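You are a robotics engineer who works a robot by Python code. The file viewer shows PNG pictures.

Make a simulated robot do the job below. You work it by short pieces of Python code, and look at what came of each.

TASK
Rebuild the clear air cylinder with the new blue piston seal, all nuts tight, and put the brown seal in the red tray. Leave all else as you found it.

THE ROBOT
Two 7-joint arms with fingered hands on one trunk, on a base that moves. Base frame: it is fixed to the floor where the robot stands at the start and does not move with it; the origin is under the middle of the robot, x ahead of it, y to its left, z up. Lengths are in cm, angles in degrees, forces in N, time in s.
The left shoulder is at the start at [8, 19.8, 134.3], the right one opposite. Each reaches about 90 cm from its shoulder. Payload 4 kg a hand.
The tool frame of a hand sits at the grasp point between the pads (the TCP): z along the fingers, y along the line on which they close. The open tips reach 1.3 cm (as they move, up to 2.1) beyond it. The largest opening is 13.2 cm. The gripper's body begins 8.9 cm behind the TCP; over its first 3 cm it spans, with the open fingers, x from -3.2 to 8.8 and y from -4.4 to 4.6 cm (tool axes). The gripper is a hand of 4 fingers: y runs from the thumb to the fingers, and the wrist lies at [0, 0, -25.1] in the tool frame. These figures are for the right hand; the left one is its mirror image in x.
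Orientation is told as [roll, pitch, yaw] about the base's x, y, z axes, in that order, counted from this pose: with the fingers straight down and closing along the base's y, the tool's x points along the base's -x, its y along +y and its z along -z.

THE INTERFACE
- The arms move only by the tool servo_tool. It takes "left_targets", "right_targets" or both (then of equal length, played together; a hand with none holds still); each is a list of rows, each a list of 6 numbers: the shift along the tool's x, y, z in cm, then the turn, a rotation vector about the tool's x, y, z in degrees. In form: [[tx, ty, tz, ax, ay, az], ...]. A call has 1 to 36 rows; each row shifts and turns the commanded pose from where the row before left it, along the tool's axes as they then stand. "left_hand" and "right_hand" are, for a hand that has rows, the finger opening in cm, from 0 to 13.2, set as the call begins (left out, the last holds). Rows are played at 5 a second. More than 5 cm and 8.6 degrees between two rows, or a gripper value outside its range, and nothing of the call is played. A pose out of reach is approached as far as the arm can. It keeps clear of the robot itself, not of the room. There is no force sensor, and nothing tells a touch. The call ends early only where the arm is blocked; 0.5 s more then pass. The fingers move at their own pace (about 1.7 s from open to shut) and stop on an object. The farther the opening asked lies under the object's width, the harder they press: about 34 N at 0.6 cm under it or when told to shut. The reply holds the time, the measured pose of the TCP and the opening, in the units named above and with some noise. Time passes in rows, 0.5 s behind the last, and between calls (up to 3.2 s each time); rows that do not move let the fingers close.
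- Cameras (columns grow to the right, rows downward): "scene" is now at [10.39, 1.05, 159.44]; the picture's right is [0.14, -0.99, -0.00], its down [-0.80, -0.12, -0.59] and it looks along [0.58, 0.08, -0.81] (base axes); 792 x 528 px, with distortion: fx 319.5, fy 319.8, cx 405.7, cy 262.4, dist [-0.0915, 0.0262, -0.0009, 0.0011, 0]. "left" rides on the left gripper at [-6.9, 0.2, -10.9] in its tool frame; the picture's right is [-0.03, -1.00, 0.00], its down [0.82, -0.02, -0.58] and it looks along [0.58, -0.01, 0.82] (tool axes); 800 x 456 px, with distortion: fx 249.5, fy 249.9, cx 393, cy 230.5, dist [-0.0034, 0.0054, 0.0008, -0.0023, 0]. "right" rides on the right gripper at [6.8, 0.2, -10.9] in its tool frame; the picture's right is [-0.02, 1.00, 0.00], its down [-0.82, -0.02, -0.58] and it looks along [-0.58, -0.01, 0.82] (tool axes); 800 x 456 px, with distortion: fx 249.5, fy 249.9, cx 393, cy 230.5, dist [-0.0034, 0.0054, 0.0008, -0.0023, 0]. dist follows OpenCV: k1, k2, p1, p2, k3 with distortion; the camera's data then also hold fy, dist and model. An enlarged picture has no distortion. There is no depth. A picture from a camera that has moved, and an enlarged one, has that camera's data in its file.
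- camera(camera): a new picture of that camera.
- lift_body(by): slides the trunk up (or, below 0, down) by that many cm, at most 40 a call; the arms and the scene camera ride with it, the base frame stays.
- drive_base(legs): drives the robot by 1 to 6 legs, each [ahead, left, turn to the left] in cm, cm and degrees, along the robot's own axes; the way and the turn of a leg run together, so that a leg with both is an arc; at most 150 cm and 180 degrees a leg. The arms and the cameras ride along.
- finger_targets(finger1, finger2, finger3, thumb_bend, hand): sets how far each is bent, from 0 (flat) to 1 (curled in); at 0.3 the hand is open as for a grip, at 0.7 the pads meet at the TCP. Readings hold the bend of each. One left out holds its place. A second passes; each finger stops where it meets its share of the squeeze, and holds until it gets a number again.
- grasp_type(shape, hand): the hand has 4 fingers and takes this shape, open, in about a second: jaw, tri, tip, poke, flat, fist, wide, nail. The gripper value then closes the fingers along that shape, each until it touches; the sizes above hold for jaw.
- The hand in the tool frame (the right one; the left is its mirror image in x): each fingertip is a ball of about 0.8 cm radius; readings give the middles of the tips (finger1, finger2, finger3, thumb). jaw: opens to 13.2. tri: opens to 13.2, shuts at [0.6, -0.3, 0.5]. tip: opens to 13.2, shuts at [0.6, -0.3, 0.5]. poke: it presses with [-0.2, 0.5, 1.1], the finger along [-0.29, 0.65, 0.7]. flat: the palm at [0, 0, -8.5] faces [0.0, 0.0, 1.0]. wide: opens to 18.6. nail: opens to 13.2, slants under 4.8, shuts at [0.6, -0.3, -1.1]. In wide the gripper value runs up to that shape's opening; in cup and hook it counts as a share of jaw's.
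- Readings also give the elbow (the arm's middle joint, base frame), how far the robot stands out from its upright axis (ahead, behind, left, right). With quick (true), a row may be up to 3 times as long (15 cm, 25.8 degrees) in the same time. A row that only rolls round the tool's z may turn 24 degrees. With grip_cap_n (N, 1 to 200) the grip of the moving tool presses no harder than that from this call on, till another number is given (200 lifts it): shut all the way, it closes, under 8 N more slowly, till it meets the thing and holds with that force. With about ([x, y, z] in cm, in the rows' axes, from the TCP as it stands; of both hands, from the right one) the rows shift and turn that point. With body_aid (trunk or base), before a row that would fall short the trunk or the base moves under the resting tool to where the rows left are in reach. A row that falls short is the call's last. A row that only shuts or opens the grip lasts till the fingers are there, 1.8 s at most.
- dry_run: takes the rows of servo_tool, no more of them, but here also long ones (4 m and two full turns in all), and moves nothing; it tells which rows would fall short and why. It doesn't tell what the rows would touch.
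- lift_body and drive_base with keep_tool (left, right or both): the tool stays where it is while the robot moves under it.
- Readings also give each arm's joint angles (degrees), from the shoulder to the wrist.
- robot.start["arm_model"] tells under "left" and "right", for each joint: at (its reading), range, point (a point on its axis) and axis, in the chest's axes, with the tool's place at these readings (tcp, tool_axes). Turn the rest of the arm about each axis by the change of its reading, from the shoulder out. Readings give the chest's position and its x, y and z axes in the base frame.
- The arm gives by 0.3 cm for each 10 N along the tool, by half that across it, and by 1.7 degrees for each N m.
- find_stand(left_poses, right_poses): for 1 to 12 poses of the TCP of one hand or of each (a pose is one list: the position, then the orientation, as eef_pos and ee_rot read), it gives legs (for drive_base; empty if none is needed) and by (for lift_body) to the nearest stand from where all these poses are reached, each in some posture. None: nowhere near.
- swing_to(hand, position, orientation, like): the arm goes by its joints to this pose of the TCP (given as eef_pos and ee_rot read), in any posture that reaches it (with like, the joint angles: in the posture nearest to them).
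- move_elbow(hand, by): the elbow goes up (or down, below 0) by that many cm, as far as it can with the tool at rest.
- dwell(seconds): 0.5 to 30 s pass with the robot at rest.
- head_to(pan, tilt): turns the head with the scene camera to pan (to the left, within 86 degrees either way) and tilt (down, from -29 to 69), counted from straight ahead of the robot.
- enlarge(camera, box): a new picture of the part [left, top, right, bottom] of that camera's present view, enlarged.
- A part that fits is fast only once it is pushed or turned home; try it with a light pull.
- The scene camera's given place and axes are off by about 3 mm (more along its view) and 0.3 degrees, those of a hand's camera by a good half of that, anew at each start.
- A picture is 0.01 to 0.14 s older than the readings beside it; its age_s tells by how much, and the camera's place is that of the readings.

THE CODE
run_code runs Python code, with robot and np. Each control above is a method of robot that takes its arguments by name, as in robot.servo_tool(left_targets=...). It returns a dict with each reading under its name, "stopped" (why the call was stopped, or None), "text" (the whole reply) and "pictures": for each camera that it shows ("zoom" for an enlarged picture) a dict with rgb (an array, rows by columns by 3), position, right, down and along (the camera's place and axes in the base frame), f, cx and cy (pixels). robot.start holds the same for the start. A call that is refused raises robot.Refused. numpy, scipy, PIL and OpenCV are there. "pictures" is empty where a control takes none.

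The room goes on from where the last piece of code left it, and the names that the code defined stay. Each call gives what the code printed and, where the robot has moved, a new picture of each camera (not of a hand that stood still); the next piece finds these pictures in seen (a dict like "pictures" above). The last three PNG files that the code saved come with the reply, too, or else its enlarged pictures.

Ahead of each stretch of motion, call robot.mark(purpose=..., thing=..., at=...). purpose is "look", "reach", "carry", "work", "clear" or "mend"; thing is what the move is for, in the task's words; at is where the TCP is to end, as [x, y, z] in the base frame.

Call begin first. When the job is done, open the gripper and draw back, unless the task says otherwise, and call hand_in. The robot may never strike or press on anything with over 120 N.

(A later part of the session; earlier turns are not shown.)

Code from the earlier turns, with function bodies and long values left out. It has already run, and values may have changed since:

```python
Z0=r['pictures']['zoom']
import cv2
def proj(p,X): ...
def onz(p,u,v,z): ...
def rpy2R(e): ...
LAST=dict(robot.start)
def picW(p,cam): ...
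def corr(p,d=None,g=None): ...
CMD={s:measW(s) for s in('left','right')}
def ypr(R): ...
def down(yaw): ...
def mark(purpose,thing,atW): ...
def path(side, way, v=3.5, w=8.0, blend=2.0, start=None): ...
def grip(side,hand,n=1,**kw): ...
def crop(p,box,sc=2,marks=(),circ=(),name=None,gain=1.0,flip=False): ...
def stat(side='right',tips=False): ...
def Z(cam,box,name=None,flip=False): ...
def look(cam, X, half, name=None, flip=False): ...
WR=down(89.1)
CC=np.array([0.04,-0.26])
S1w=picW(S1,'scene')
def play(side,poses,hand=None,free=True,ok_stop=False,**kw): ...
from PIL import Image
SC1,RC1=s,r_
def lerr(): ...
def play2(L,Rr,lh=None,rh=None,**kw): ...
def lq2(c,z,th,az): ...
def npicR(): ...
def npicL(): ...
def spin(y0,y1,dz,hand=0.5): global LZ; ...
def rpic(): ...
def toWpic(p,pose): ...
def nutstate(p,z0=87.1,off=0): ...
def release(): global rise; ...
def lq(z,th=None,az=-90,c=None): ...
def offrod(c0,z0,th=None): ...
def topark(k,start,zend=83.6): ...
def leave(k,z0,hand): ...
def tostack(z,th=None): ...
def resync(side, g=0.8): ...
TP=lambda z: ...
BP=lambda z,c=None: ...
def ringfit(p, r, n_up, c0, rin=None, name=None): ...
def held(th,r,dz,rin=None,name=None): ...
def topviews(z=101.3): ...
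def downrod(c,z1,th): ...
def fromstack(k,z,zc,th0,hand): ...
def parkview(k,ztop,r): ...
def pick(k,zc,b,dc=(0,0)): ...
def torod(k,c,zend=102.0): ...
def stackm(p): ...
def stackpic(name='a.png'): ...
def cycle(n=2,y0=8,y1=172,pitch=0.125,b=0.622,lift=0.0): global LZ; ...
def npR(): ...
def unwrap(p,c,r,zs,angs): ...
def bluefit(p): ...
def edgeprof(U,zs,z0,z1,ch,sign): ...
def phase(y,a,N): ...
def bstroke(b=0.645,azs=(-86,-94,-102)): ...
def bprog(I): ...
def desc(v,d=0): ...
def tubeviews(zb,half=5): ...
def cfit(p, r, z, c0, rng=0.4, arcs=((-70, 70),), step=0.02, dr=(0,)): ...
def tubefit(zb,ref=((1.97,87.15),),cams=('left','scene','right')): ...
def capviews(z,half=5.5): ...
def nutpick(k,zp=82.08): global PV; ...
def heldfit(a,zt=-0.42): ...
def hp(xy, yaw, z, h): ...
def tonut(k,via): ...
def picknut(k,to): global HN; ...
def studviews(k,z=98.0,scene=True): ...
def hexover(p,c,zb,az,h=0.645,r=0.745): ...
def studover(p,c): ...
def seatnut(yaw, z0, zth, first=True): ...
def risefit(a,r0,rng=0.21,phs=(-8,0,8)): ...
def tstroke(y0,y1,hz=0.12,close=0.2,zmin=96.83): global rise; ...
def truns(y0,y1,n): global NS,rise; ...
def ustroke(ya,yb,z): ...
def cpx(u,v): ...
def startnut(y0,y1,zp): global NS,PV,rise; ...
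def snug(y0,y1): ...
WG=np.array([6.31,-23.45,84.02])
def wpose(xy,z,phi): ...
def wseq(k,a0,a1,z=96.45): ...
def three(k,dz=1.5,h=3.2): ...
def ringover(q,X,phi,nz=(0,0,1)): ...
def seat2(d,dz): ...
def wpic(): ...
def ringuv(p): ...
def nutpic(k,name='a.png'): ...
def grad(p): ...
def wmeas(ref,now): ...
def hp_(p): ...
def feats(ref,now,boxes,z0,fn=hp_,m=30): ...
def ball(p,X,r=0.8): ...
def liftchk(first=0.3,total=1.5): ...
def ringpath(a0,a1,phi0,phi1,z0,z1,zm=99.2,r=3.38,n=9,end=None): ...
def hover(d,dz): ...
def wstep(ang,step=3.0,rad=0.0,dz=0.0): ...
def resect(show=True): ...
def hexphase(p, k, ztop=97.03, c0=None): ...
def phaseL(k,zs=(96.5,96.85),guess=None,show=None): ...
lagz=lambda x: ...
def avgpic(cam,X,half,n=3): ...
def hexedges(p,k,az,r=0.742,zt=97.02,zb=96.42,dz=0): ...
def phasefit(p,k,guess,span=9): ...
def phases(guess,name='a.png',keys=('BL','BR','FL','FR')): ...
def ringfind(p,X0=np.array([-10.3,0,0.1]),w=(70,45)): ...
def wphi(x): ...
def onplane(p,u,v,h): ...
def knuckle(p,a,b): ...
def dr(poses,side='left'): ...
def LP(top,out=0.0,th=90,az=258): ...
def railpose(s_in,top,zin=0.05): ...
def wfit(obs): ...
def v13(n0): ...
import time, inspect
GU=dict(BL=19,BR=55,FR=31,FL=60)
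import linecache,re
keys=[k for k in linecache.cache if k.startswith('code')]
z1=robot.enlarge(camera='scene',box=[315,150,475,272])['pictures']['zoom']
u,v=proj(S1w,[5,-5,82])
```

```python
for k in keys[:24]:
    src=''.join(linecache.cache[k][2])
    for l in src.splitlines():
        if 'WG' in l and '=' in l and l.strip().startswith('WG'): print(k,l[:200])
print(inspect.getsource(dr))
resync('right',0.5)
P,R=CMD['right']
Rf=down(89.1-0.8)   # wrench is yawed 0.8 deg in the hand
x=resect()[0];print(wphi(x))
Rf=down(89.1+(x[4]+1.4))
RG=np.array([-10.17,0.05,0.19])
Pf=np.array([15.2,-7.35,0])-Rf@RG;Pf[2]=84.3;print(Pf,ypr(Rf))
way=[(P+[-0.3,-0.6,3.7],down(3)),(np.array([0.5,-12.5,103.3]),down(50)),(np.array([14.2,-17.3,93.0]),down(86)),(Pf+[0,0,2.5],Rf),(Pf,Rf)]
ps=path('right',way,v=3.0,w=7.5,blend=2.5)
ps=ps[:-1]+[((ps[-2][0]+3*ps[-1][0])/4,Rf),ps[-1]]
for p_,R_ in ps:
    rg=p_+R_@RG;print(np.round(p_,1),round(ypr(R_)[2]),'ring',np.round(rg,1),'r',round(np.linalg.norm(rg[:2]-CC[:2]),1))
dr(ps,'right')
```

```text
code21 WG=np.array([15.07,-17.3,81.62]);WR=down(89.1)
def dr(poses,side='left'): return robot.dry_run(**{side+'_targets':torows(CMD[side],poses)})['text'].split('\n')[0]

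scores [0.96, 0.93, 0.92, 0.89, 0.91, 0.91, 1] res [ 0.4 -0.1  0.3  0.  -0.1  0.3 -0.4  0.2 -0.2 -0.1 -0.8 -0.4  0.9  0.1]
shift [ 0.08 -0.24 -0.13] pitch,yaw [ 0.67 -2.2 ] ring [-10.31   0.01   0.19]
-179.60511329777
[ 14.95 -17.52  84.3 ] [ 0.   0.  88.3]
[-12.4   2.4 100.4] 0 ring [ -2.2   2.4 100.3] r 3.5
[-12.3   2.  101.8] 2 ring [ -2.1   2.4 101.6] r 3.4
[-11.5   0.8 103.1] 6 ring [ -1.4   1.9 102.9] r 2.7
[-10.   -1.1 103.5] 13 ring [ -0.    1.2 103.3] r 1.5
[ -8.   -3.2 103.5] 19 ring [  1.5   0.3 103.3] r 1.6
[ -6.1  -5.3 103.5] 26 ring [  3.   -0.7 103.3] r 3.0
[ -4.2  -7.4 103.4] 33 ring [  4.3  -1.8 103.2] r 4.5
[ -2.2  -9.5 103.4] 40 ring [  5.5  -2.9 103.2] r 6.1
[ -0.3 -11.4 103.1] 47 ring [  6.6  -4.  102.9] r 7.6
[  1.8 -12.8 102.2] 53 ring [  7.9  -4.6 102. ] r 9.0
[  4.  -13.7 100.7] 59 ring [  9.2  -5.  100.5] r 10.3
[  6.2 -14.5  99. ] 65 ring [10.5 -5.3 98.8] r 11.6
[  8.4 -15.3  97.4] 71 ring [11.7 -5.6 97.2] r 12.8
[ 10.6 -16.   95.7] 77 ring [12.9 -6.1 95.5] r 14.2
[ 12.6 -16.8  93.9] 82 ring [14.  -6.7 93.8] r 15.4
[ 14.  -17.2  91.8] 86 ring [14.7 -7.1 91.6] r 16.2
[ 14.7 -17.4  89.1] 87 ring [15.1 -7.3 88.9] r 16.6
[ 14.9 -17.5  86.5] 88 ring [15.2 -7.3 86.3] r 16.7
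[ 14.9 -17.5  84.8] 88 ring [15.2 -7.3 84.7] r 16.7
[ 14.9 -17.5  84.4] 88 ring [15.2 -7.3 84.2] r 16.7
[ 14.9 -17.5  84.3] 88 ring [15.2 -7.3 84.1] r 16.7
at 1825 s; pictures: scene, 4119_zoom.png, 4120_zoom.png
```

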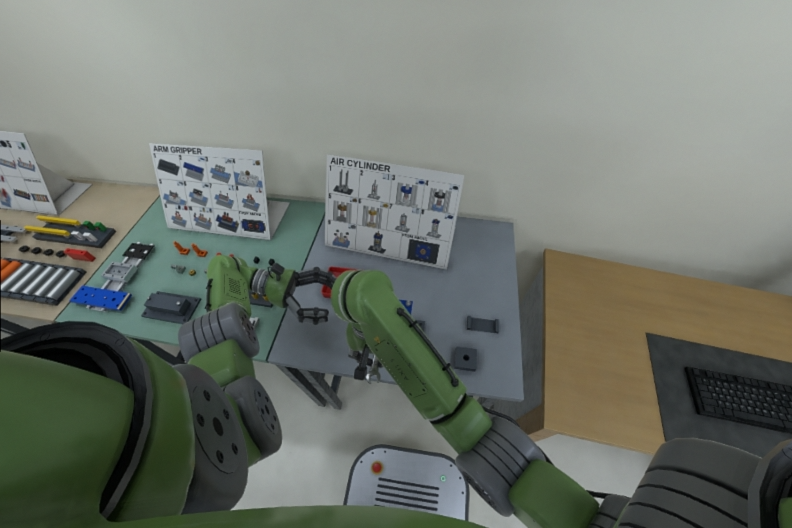

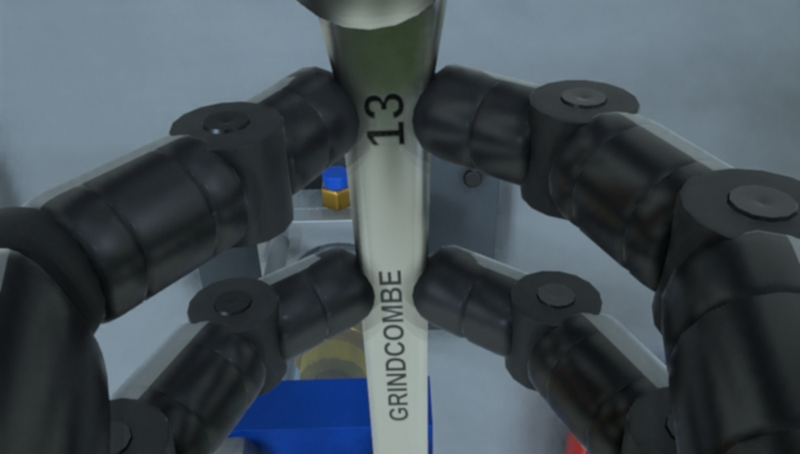

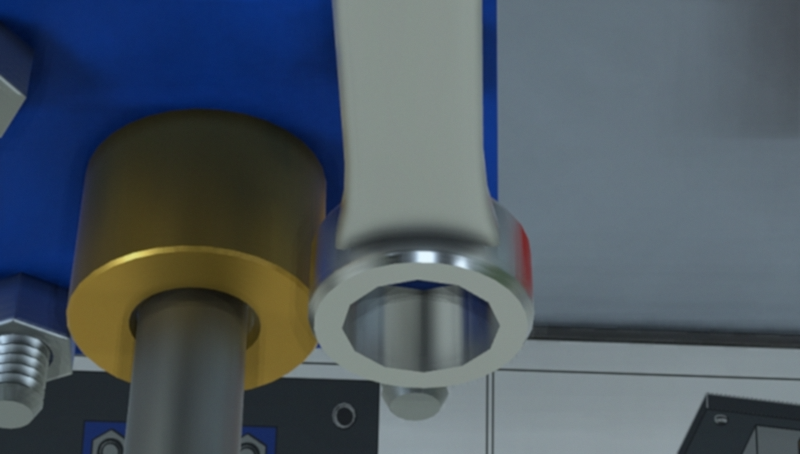

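```python
way=[(P+[-0.3,-0.5,4.2],down(2.5)),(np.array([0.5,-12.5,103.6]),down(50)),(np.array([14.2,-17.3,93.0]),down(86)),(Pf+[0,0,2.5],Rf),(Pf,Rf)]
ps=path('right',way,v=3.0,w=7.5,blend=2.5)
t_=dr(ps,'right');print(t_)
if 'short' not in t_ or 'no row' in t_.lower() or 'none' in t_.lower():
    mark('carry','wrench',[Pf[0],Pf[1],83.1])
    play('right',ps);stat('right',True)
    x,n0,n1=resect()
    Xr=np.array([15.2,-7.35,82.9])
    a=look('right',Xr,3.5,'a.png');b=look('left',Xr+[0,-5,0],6,'b.png');c=look('scene',Xr+[0,-7,0],12,'c.png')
```

```text
every row is in reach
right t 1829.0 pos [ 14.81 -17.67  84.29] rpy [ 0.01  0.14 88.27] err [-0.1  -0.11 -0.  ] [-0.11  0.01 -0.03] open 0.99 j [-11.  31.  24.  22. 153.  92. -14.] trunk 140.96 stop None
  tips [[1.84, 1.03, 0.42], [-1.84, 1.05, 0.41], [-1.79, -1.18, 0.48], [1.81, -1.36, 0.47]] [0.69, 0.69, 0.68, 0.66]
scores [0.97, 0.92, 0.88, 0.83, 0.89, 0.88, 1] res [-0.  -0.   0.1 -0.   0.1  0.2 -0.2  0.1  0.2 -0.1 -0.2 -0.3  0.1  0.1]
shift [ 0.04 -0.27 -0.07] pitch,yaw [ 0.52 -2.82] ring [-10.35   0.09   0.22]
at 1829 s; pictures: scene, right, a.png, b.png, c.png
```

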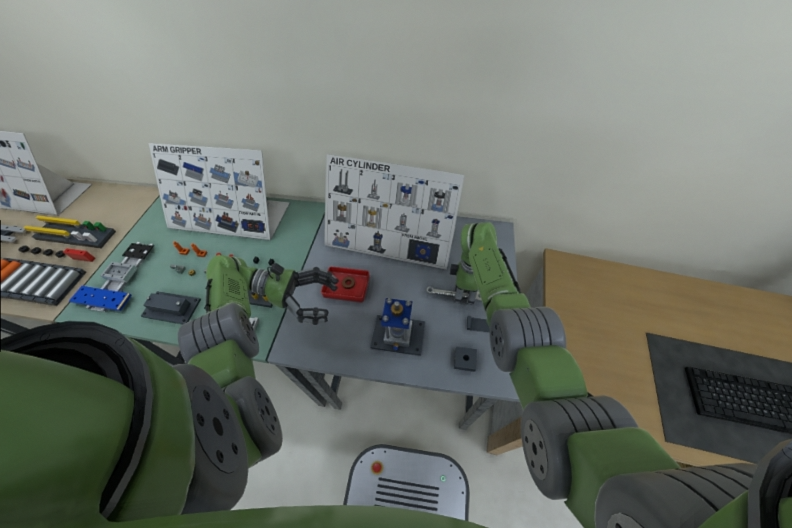

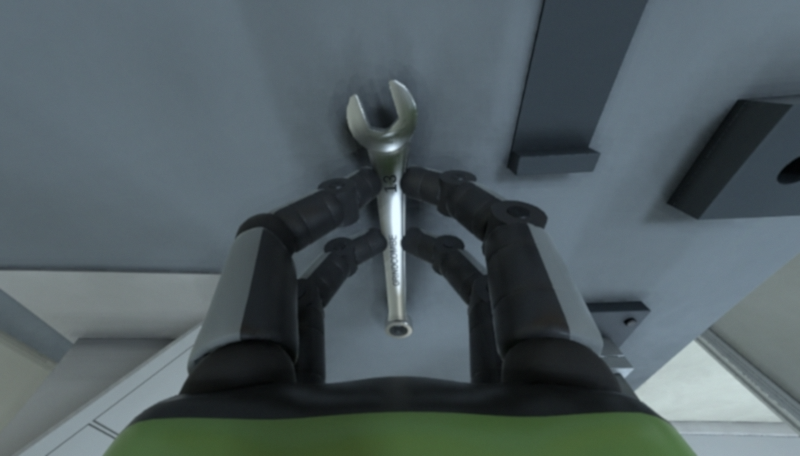

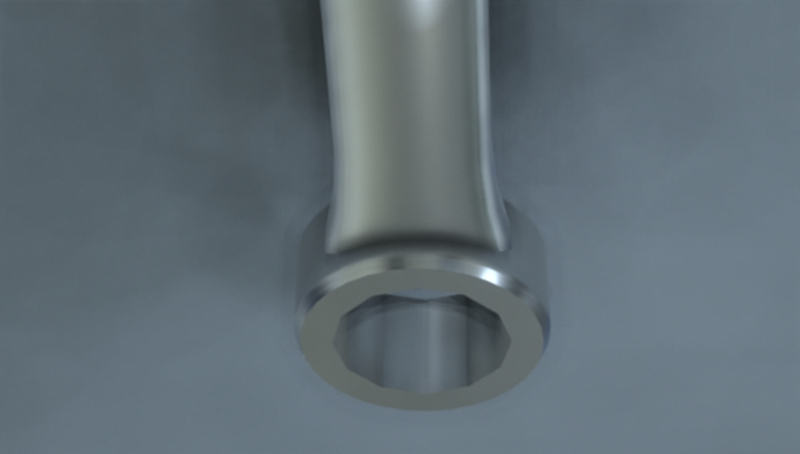

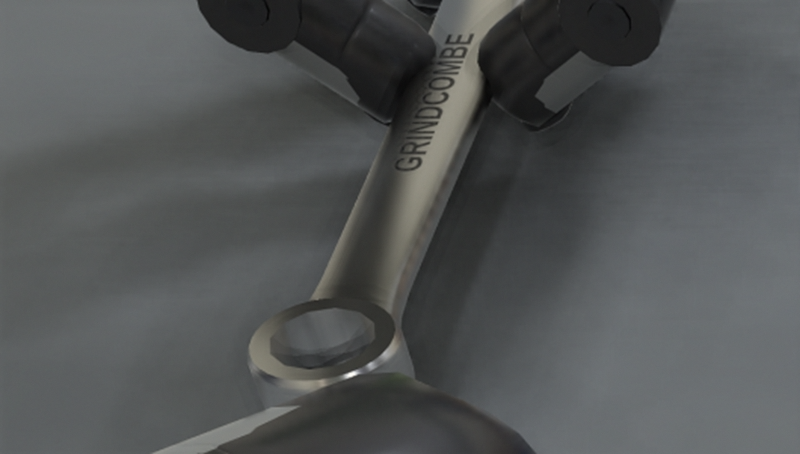

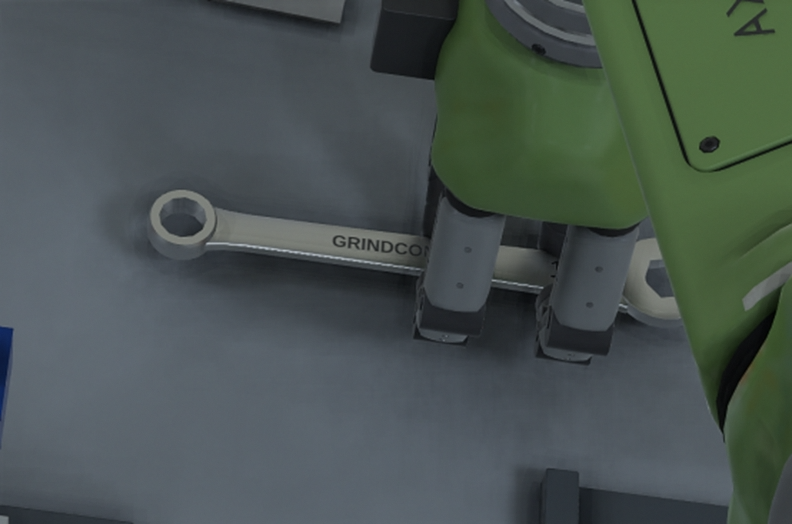

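```python
P,R=CMD['right']
play('right',[(P+np.array([0.1,0.1,-1.2])*s,R) for s in (0.35,0.7,0.92,1)],free=False);stat('right',True)
x=resect(show=False)[0]
b=look('left',Xr+[0,-5,0],6,'b.png')
mark('clear','wrench',CMD['right'][0]+[0,0,6])
grip('right',2.4,n=2);stat('right',True)
c=look('scene',Xr+[0,-7,0],12,'c.png');a=look('left',Xr+[0,-5,0],6,'a.png')
```

```text
right t 1830.0 pos [ 14.99 -17.4   83.45] rpy [-0.22  0.12 88.2 ] err [-0.03  0.05  0.35] [-0.09 -0.22 -0.09] open 1.04 j [-11.  34.  19.  21. 154.  89. -13.] trunk 141.08 stop None
  tips [[1.84, 1.03, 0.42], [-1.84, 1.05, 0.41], [-1.79, -1.18, 0.48], [1.83, -1.28, 0.5]] [0.69, 0.69, 0.68, 0.66]
shift [ 0.08 -0.24 -0.14] pitch,yaw [ 1.07 -2.12] ring [-10.31  -0.01   0.26]
right t 1831.7 pos [ 15.11 -17.35  83.26] rpy [-0.13 -0.05 88.22] err [0.1  0.1  0.16] [ 0.08 -0.13 -0.07] open 2.04 j [-11.  34.  19.  21. 154.  88. -13.] trunk 140.94 stop None
  tips [[1.77, 0.86, 0.12], [-1.78, 0.98, 0.13], [-1.82, -1.16, 0.14], [1.77, -0.82, 0.07]] [0.71, 0.71, 0.7, 0.65]
at 1832 s; pictures: scene, right, b.png, c.png, a.png
```

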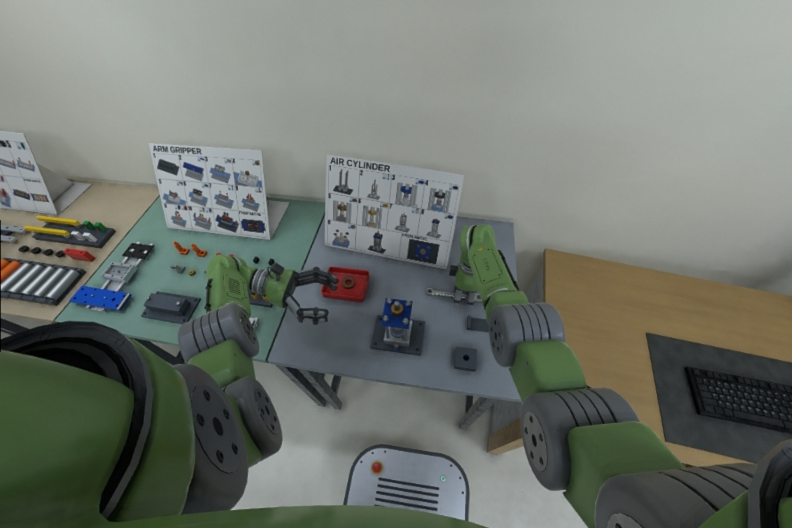

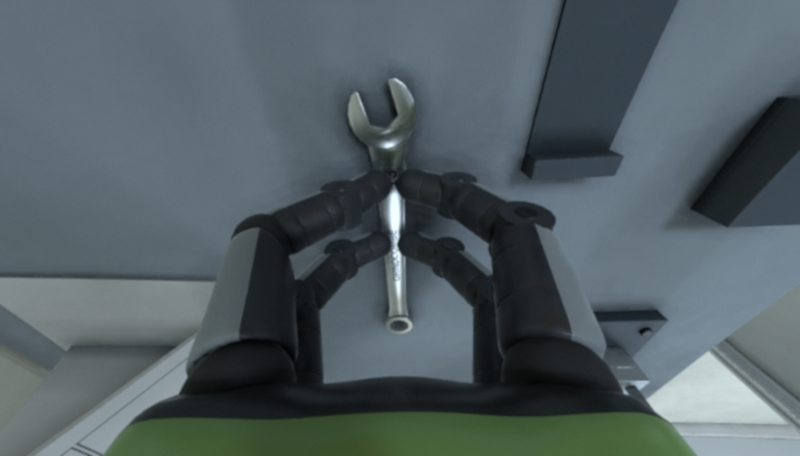

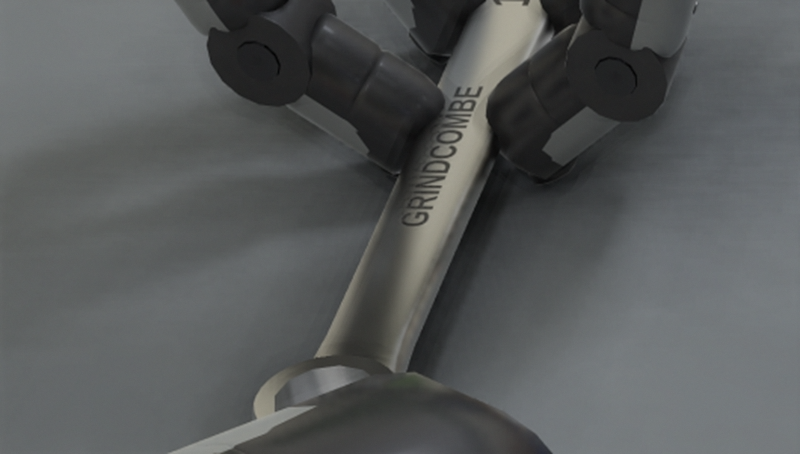

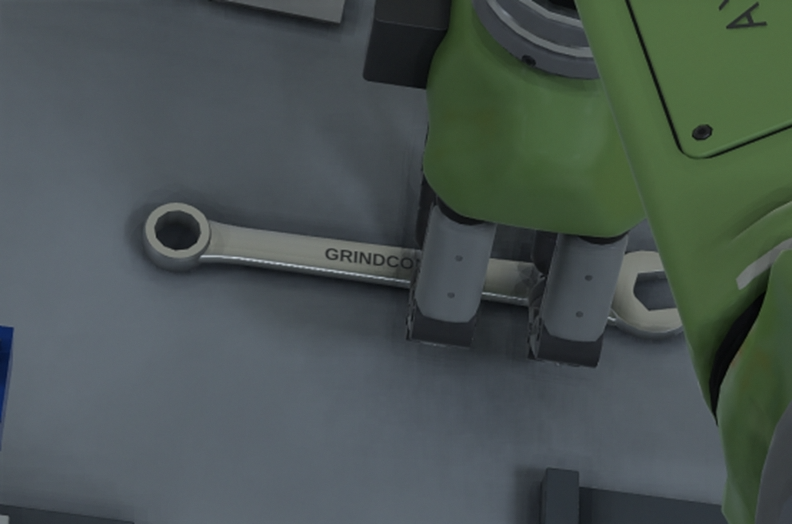

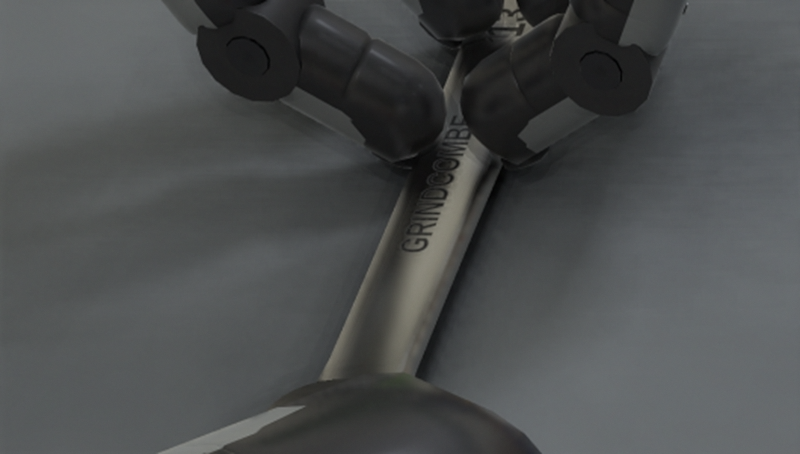

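```python
stat('left');print(CMD['left'][0],ypr(CMD['left'][1]),LAST['left_elbow'] if 'left_elbow' in LAST else [k for k in LAST])
P,R=CMD['right']
pr_=[(P+[0,0,z],R) for z in (0.3,0.7,1.3,2.4)]
pr_+=path('right',[(P+[0,0,9],R),(np.array([4,-28,104.]),down(75))],v=3.0,blend=2,start=pr_[-1])
PLc,RLc=CMD['left']
pl_=path('left',[(PLc+[-5,8,7],RLc)],v=1.1,blend=3)
print(len(pr_),len(pl_));print(dr(pr_,'right'),dr(pl_,'left'))
```

```text
left t 1831.7 pos [ 0.39 17.28 97.86] rpy [  0.11 -74.92 -90.12] err [ 0.09 -0.16 -0.04] [ 0.08 -0.03 -0.01] open 7.16 j [  38.   18.   41.    9.  130. -161.   36.] trunk 140.94 stop None
[ 0.3  17.44 97.9 ] [  0. -75. -90.] [56.05, 39.33, 119.77]
15 14
every row is in reach left hand would fall short: row 4, 5, 6, 7, 8, 9, 10, 11, 12, 13 (row 4: joint 4, 6 at its end (1 is at the shoulder); short by 0.5 cm and 0.0 degrees; no clear posture reaches the last pose from here; it does with the base 0.0 cm ahead and 20.0 to the left; it does with the tool turned by [26.0, -16.0, 0.0] degrees about the base axes; with body_aid the robot looks for a place from which the rows are in reach)
at 1832 s; pictures: scene
```

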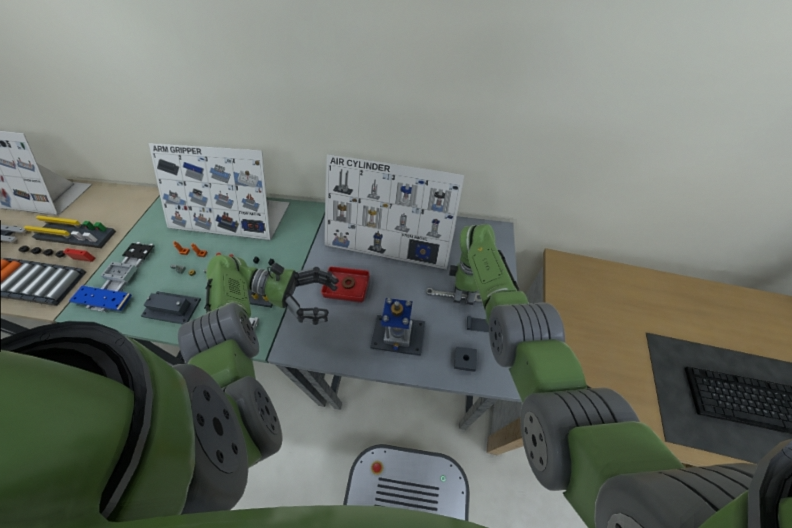

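```python
for dP,rp in (([-5,6,7],[0,-52,-85]),([-6,5,7],[0,-50,-75]),([-5,7,6],[0,-45,-80])):
    pl_=path('left',[(PLc+dP,rpy2R(rp))],v=1.0,w=2.5,blend=3)
    print(dP,rp,len(pl_),dr(pl_,'left')[:160])
```

```text
[-5, 6, 7] [0, -52, -85] 14 every row is in reach
[-6, 5, 7] [0, -50, -75] 15 every row is in reach
[-5, 7, 6] [0, -45, -80] 16 every row is in reach
at 1832 s; pictures: scene
```

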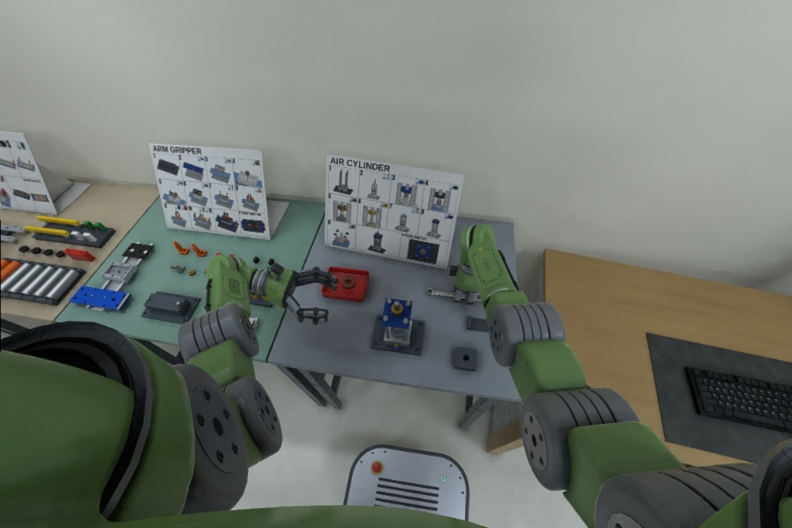

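```python
mark('clear','wrench',[4,-28,104])
play('right',pr_[:4],hand=4.0,free=False);stat('right',True)
c=look('scene',Xr+[0,-7,0],12,'c.png')
p=corr(picW(robot.camera(camera='left')['pictures']['left'],'left'))
u0,v0=proj(p,[0,-0.26,101.5]);u1,v1=proj(p,[0,-0.26,82.5]);print(u0,v0,u1,v1)
z=Z('left',[u0-62,v0-5,u0+62,v0+75],'a.png');z=Z('left',[u0-62,v1-95,u0+62,v1-15],'b.png')
```

```text
right t 1833.0 pos [ 15.06 -17.44  85.53] rpy [ 0.02  0.1  88.25] err [0.04 0.01 0.03] [-0.07  0.02 -0.04] open 4.07 j [-11.  30.  26.  23. 152.  95. -15.] trunk 140.94 stop None
  tips [[1.78, 2.93, 0.52], [-1.82, 3.0, 0.47], [-1.76, -2.88, 0.49], [1.77, -2.83, 0.51]] [0.58, 0.58, 0.57, 0.58]
399.2598216762018 35.293009434399806 393.8792138763186 199.66398144974397
at 1833 s; pictures: scene, right, c.png, a.png, b.png
```

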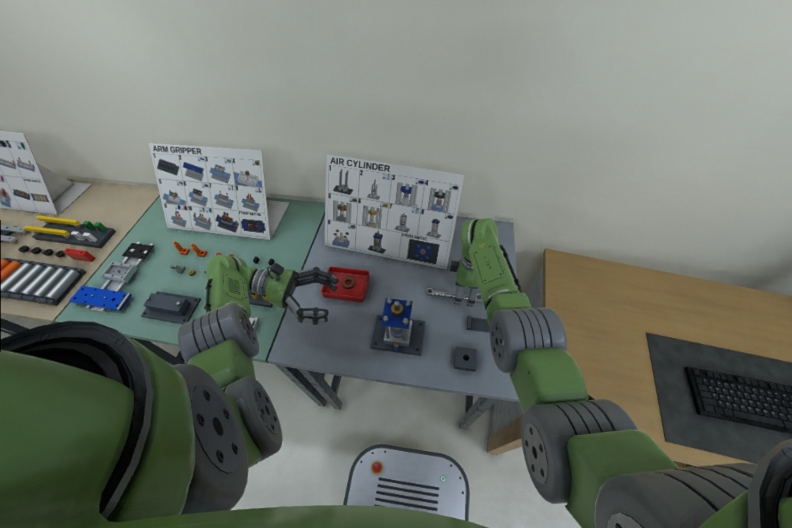

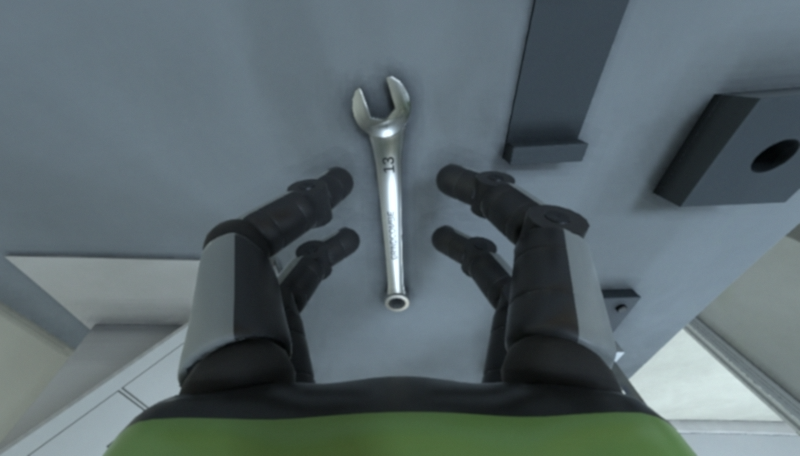

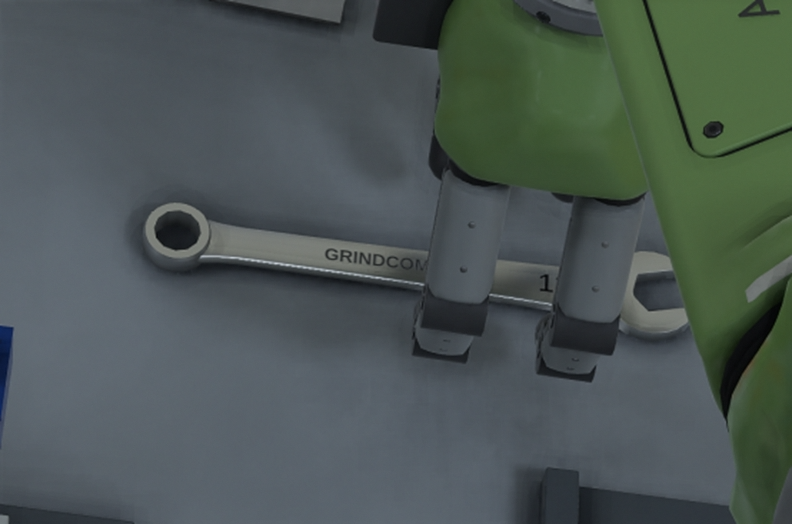

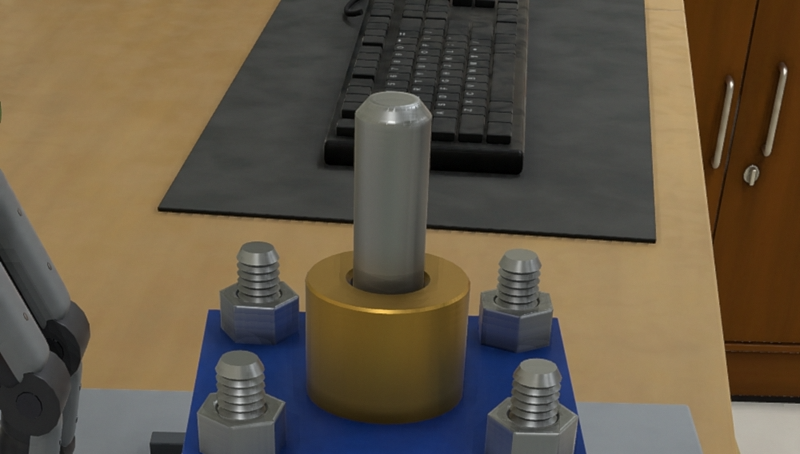

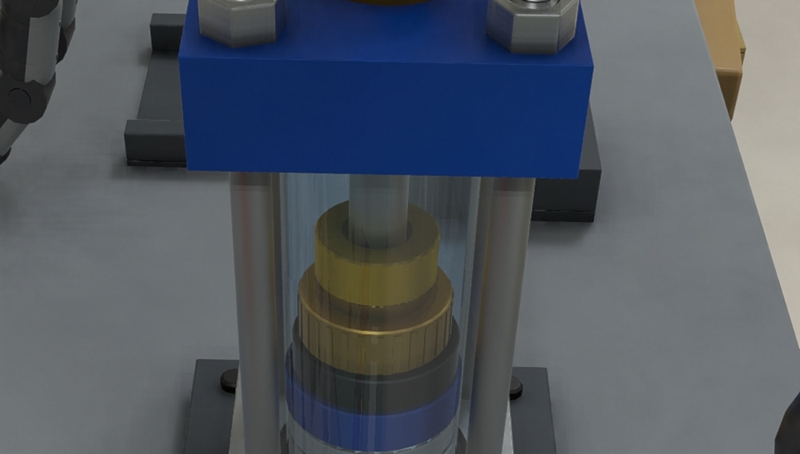

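```python
PH4,pics=phases(GU,name='d.png');print(PH4,LAST['t'])
P,R=CMD['right']
pr2=path('right',[(P+[0,0,6.5],R),(np.array([4,-28,104.]),down(75))],v=2.4,blend=2.5)
pl_=path('left',[(PLc+[-5,6,7],rpy2R([0,-52,-85]))],v=1.0,w=2.5,blend=3)
print(len(pr2),len(pl_),dr(pr2,'right'),dr(pl_,'left'))
mark('clear','wrench and air cylinder',[4,-28,104])
play2(pl_,pr2,lh=10,rh=10);stat('left');stat('right')
c=look('scene',[5,-2,84],33,'a.png');b=look('scene',[0,-0.26,91],13,'b.png')
```

```text
{'BL': [18.25, 18.75], 'BR': [55.0, 55.75], 'FL': [60.25, 62.25], 'FR': [31.0, 30.75]} 1833.0
14 14 every row is in reach every row is in reach
left t 1836.0 pos [ -4.61  23.37 104.9 ] rpy [ -0.19 -51.87 -84.85] err [ 0.09 -0.07 -0.  ] [ 0.12  0.13 -0.  ] open 9.82 j [  45.  -11.   93.    5.  118. -165.   45.] trunk 140.93 stop None
right t 1836.0 pos [  4.02 -28.03 103.95] rpy [-0.13 -0.26 75.  ] err [ 0.02 -0.03 -0.05] [ 0.22 -0.2   0.  ] open 9.89 j [  0. -19.  87.  42. 125. 141. -40.] trunk 140.93 stop None
at 1836 s; pictures: scene, right, left, d.png, a.png, b.png
```

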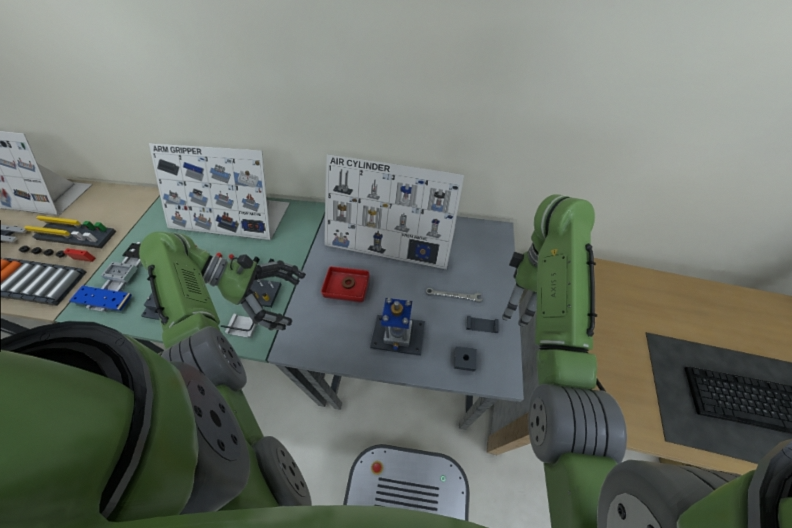

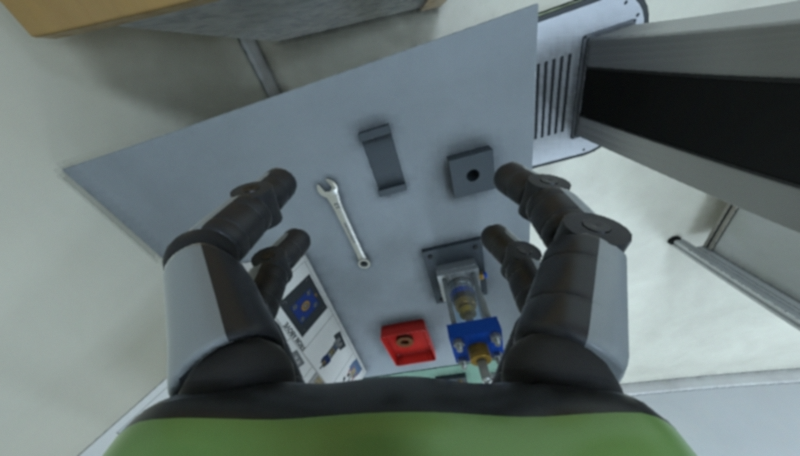

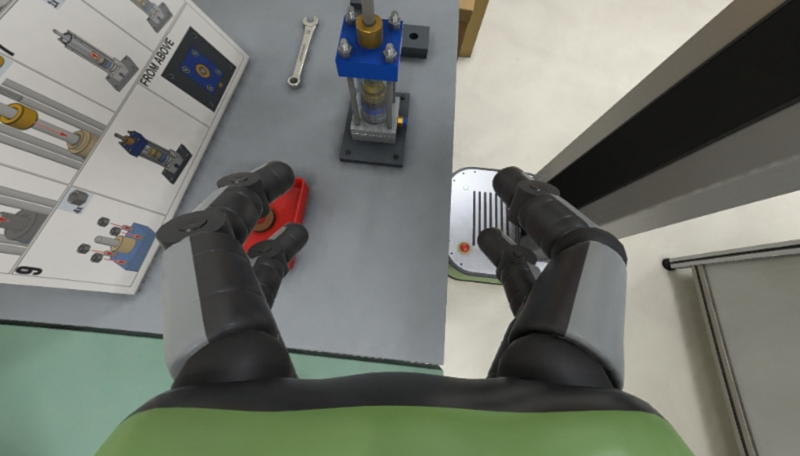

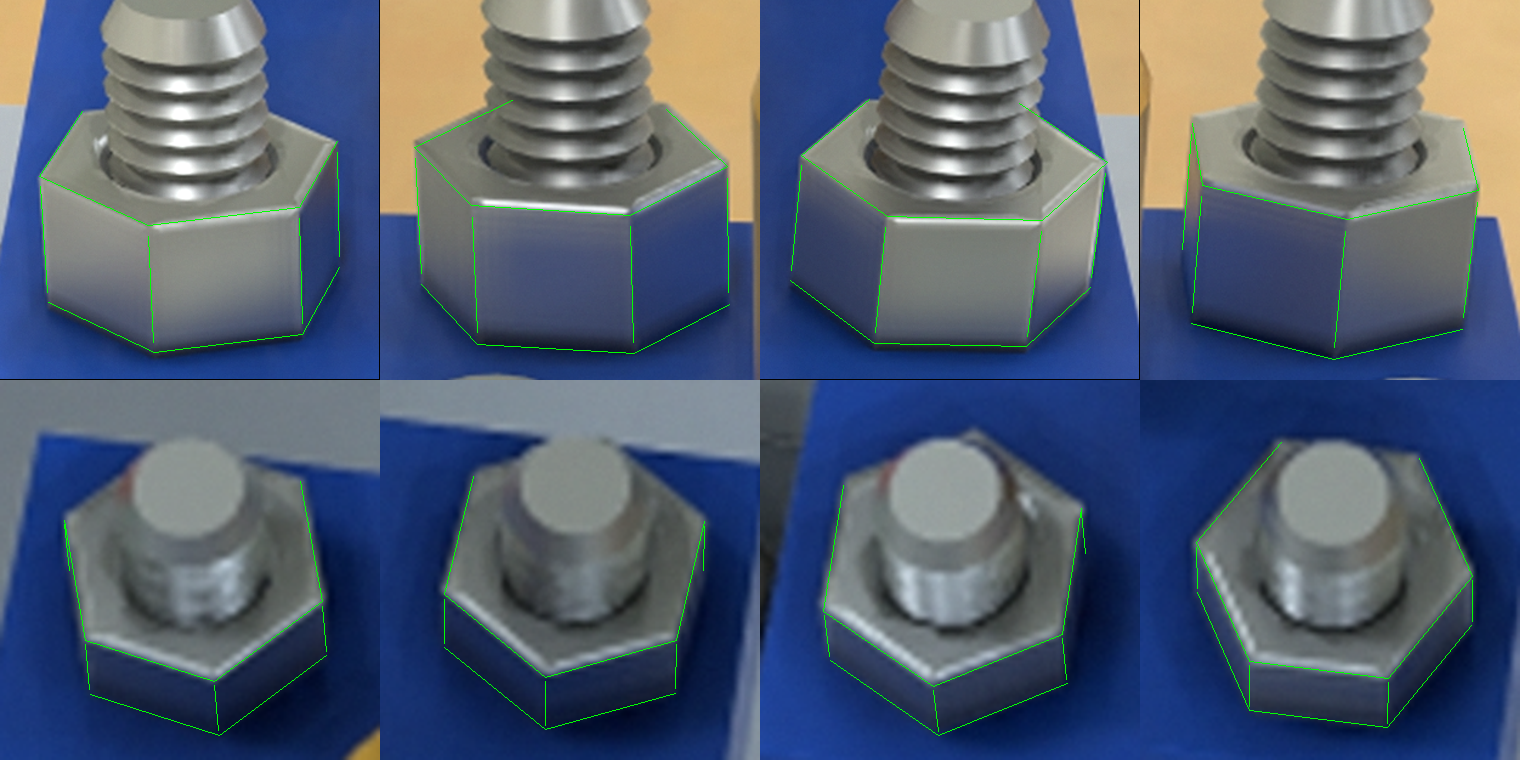

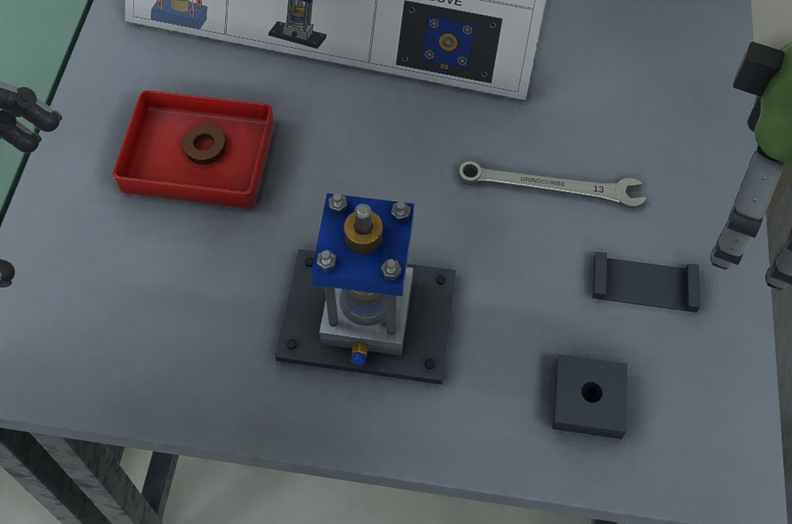

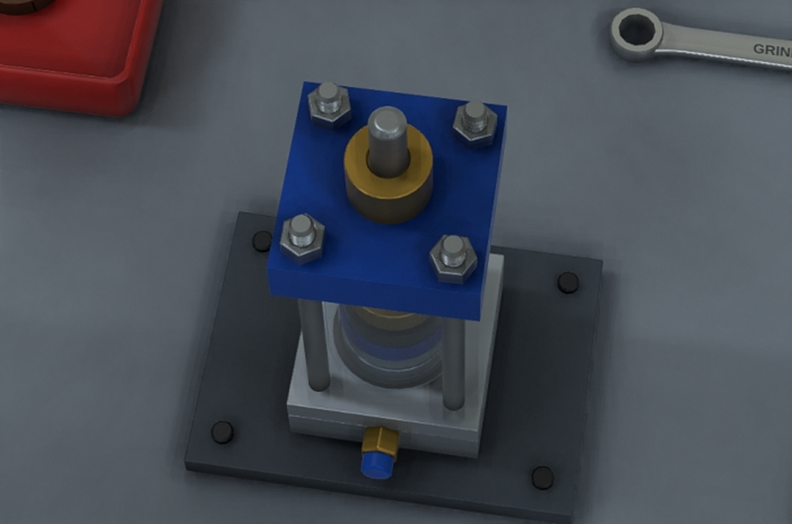

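```python
pf=picW(robot.camera(camera='scene')['pictures']['scene'],'scene')
def ortho(p,z=82.2):
    xs=np.linspace(48,-18,396);ys=np.linspace(135,-40,1050)
    G=np.stack([*np.meshgrid(xs,ys,indexing='ij'),np.full((len(xs),len(ys)),z)],-1).reshape(-1,3)
    uv=proj(p,G).reshape(len(xs),len(ys),2).astype(np.float32)
    return cv2.remap(p['rgb'],uv[...,0],uv[...,1],cv2.INTER_CUBIC)
Image.fromarray(np.vstack([ortho(S1w),ortho(pf)])).resize((1575,1188),Image.BICUBIC).save('a.png')
print(onz(b,637,30,82.7))
```

```text
[15.26 -7.53 82.7 ]
at 1836 s; pictures: a.png
```

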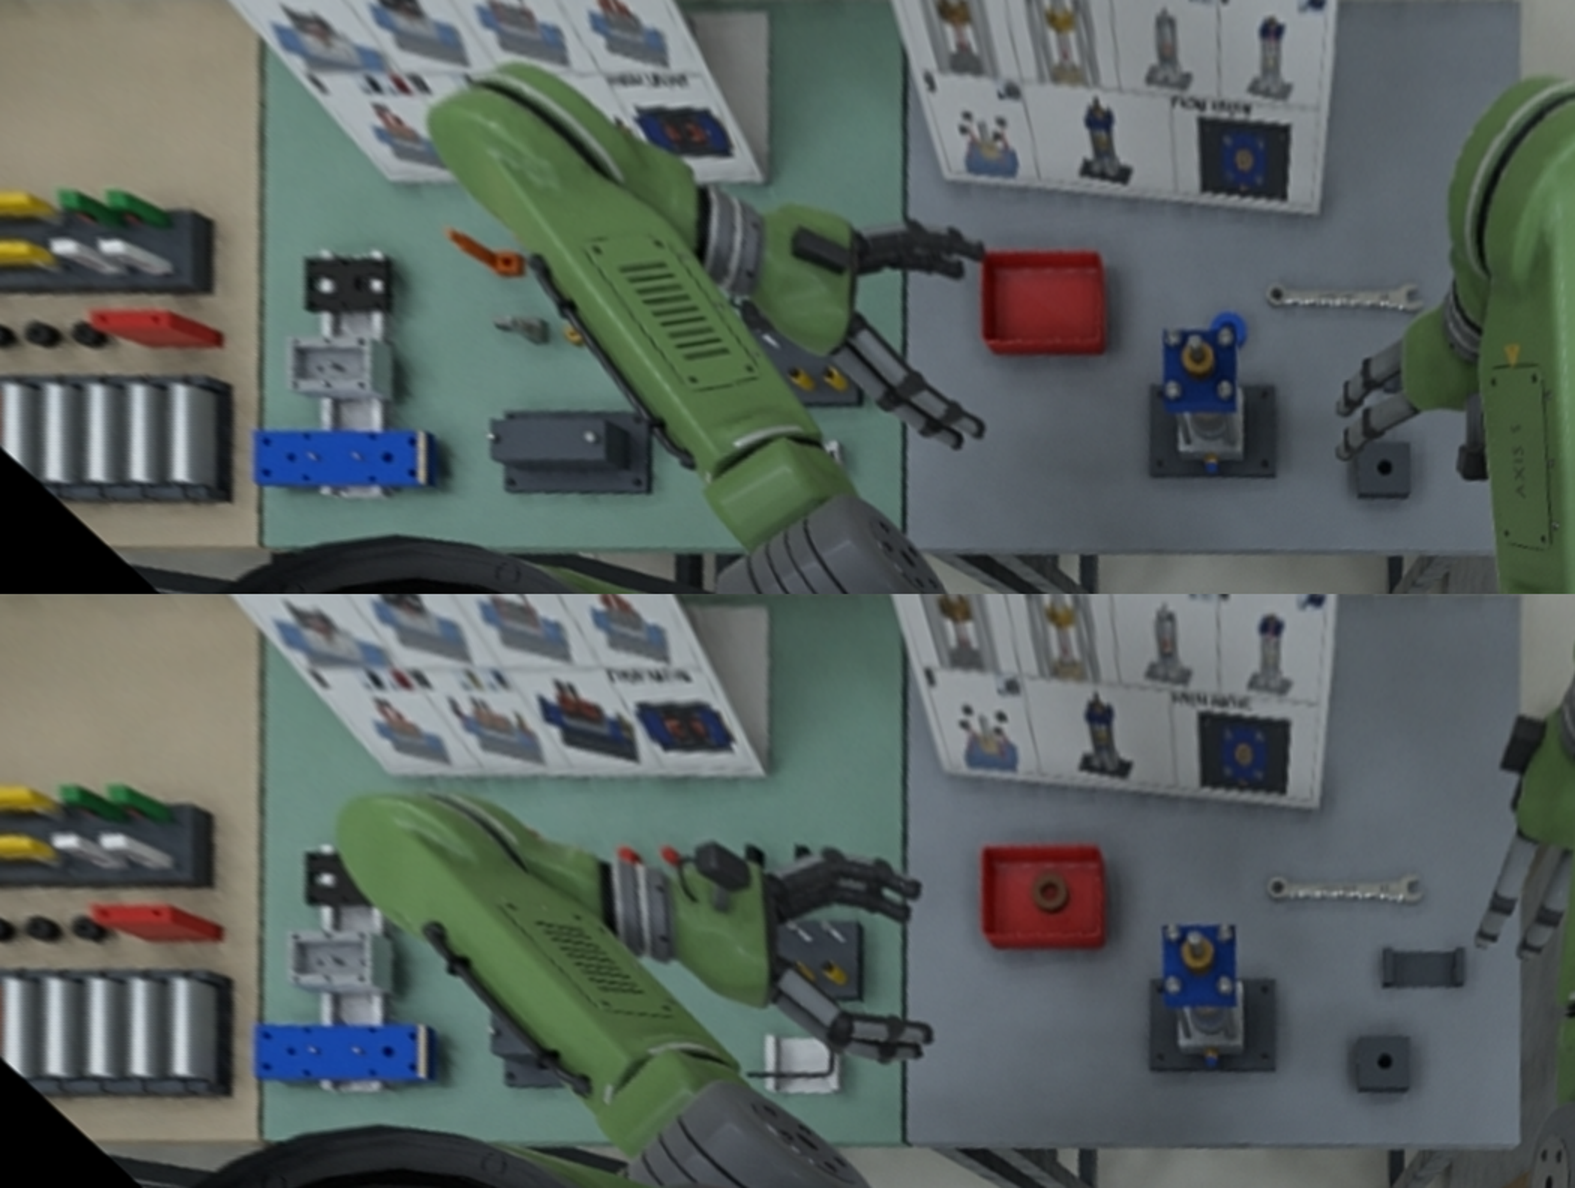

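Request:
hand_in()

```text
Handed in.
```

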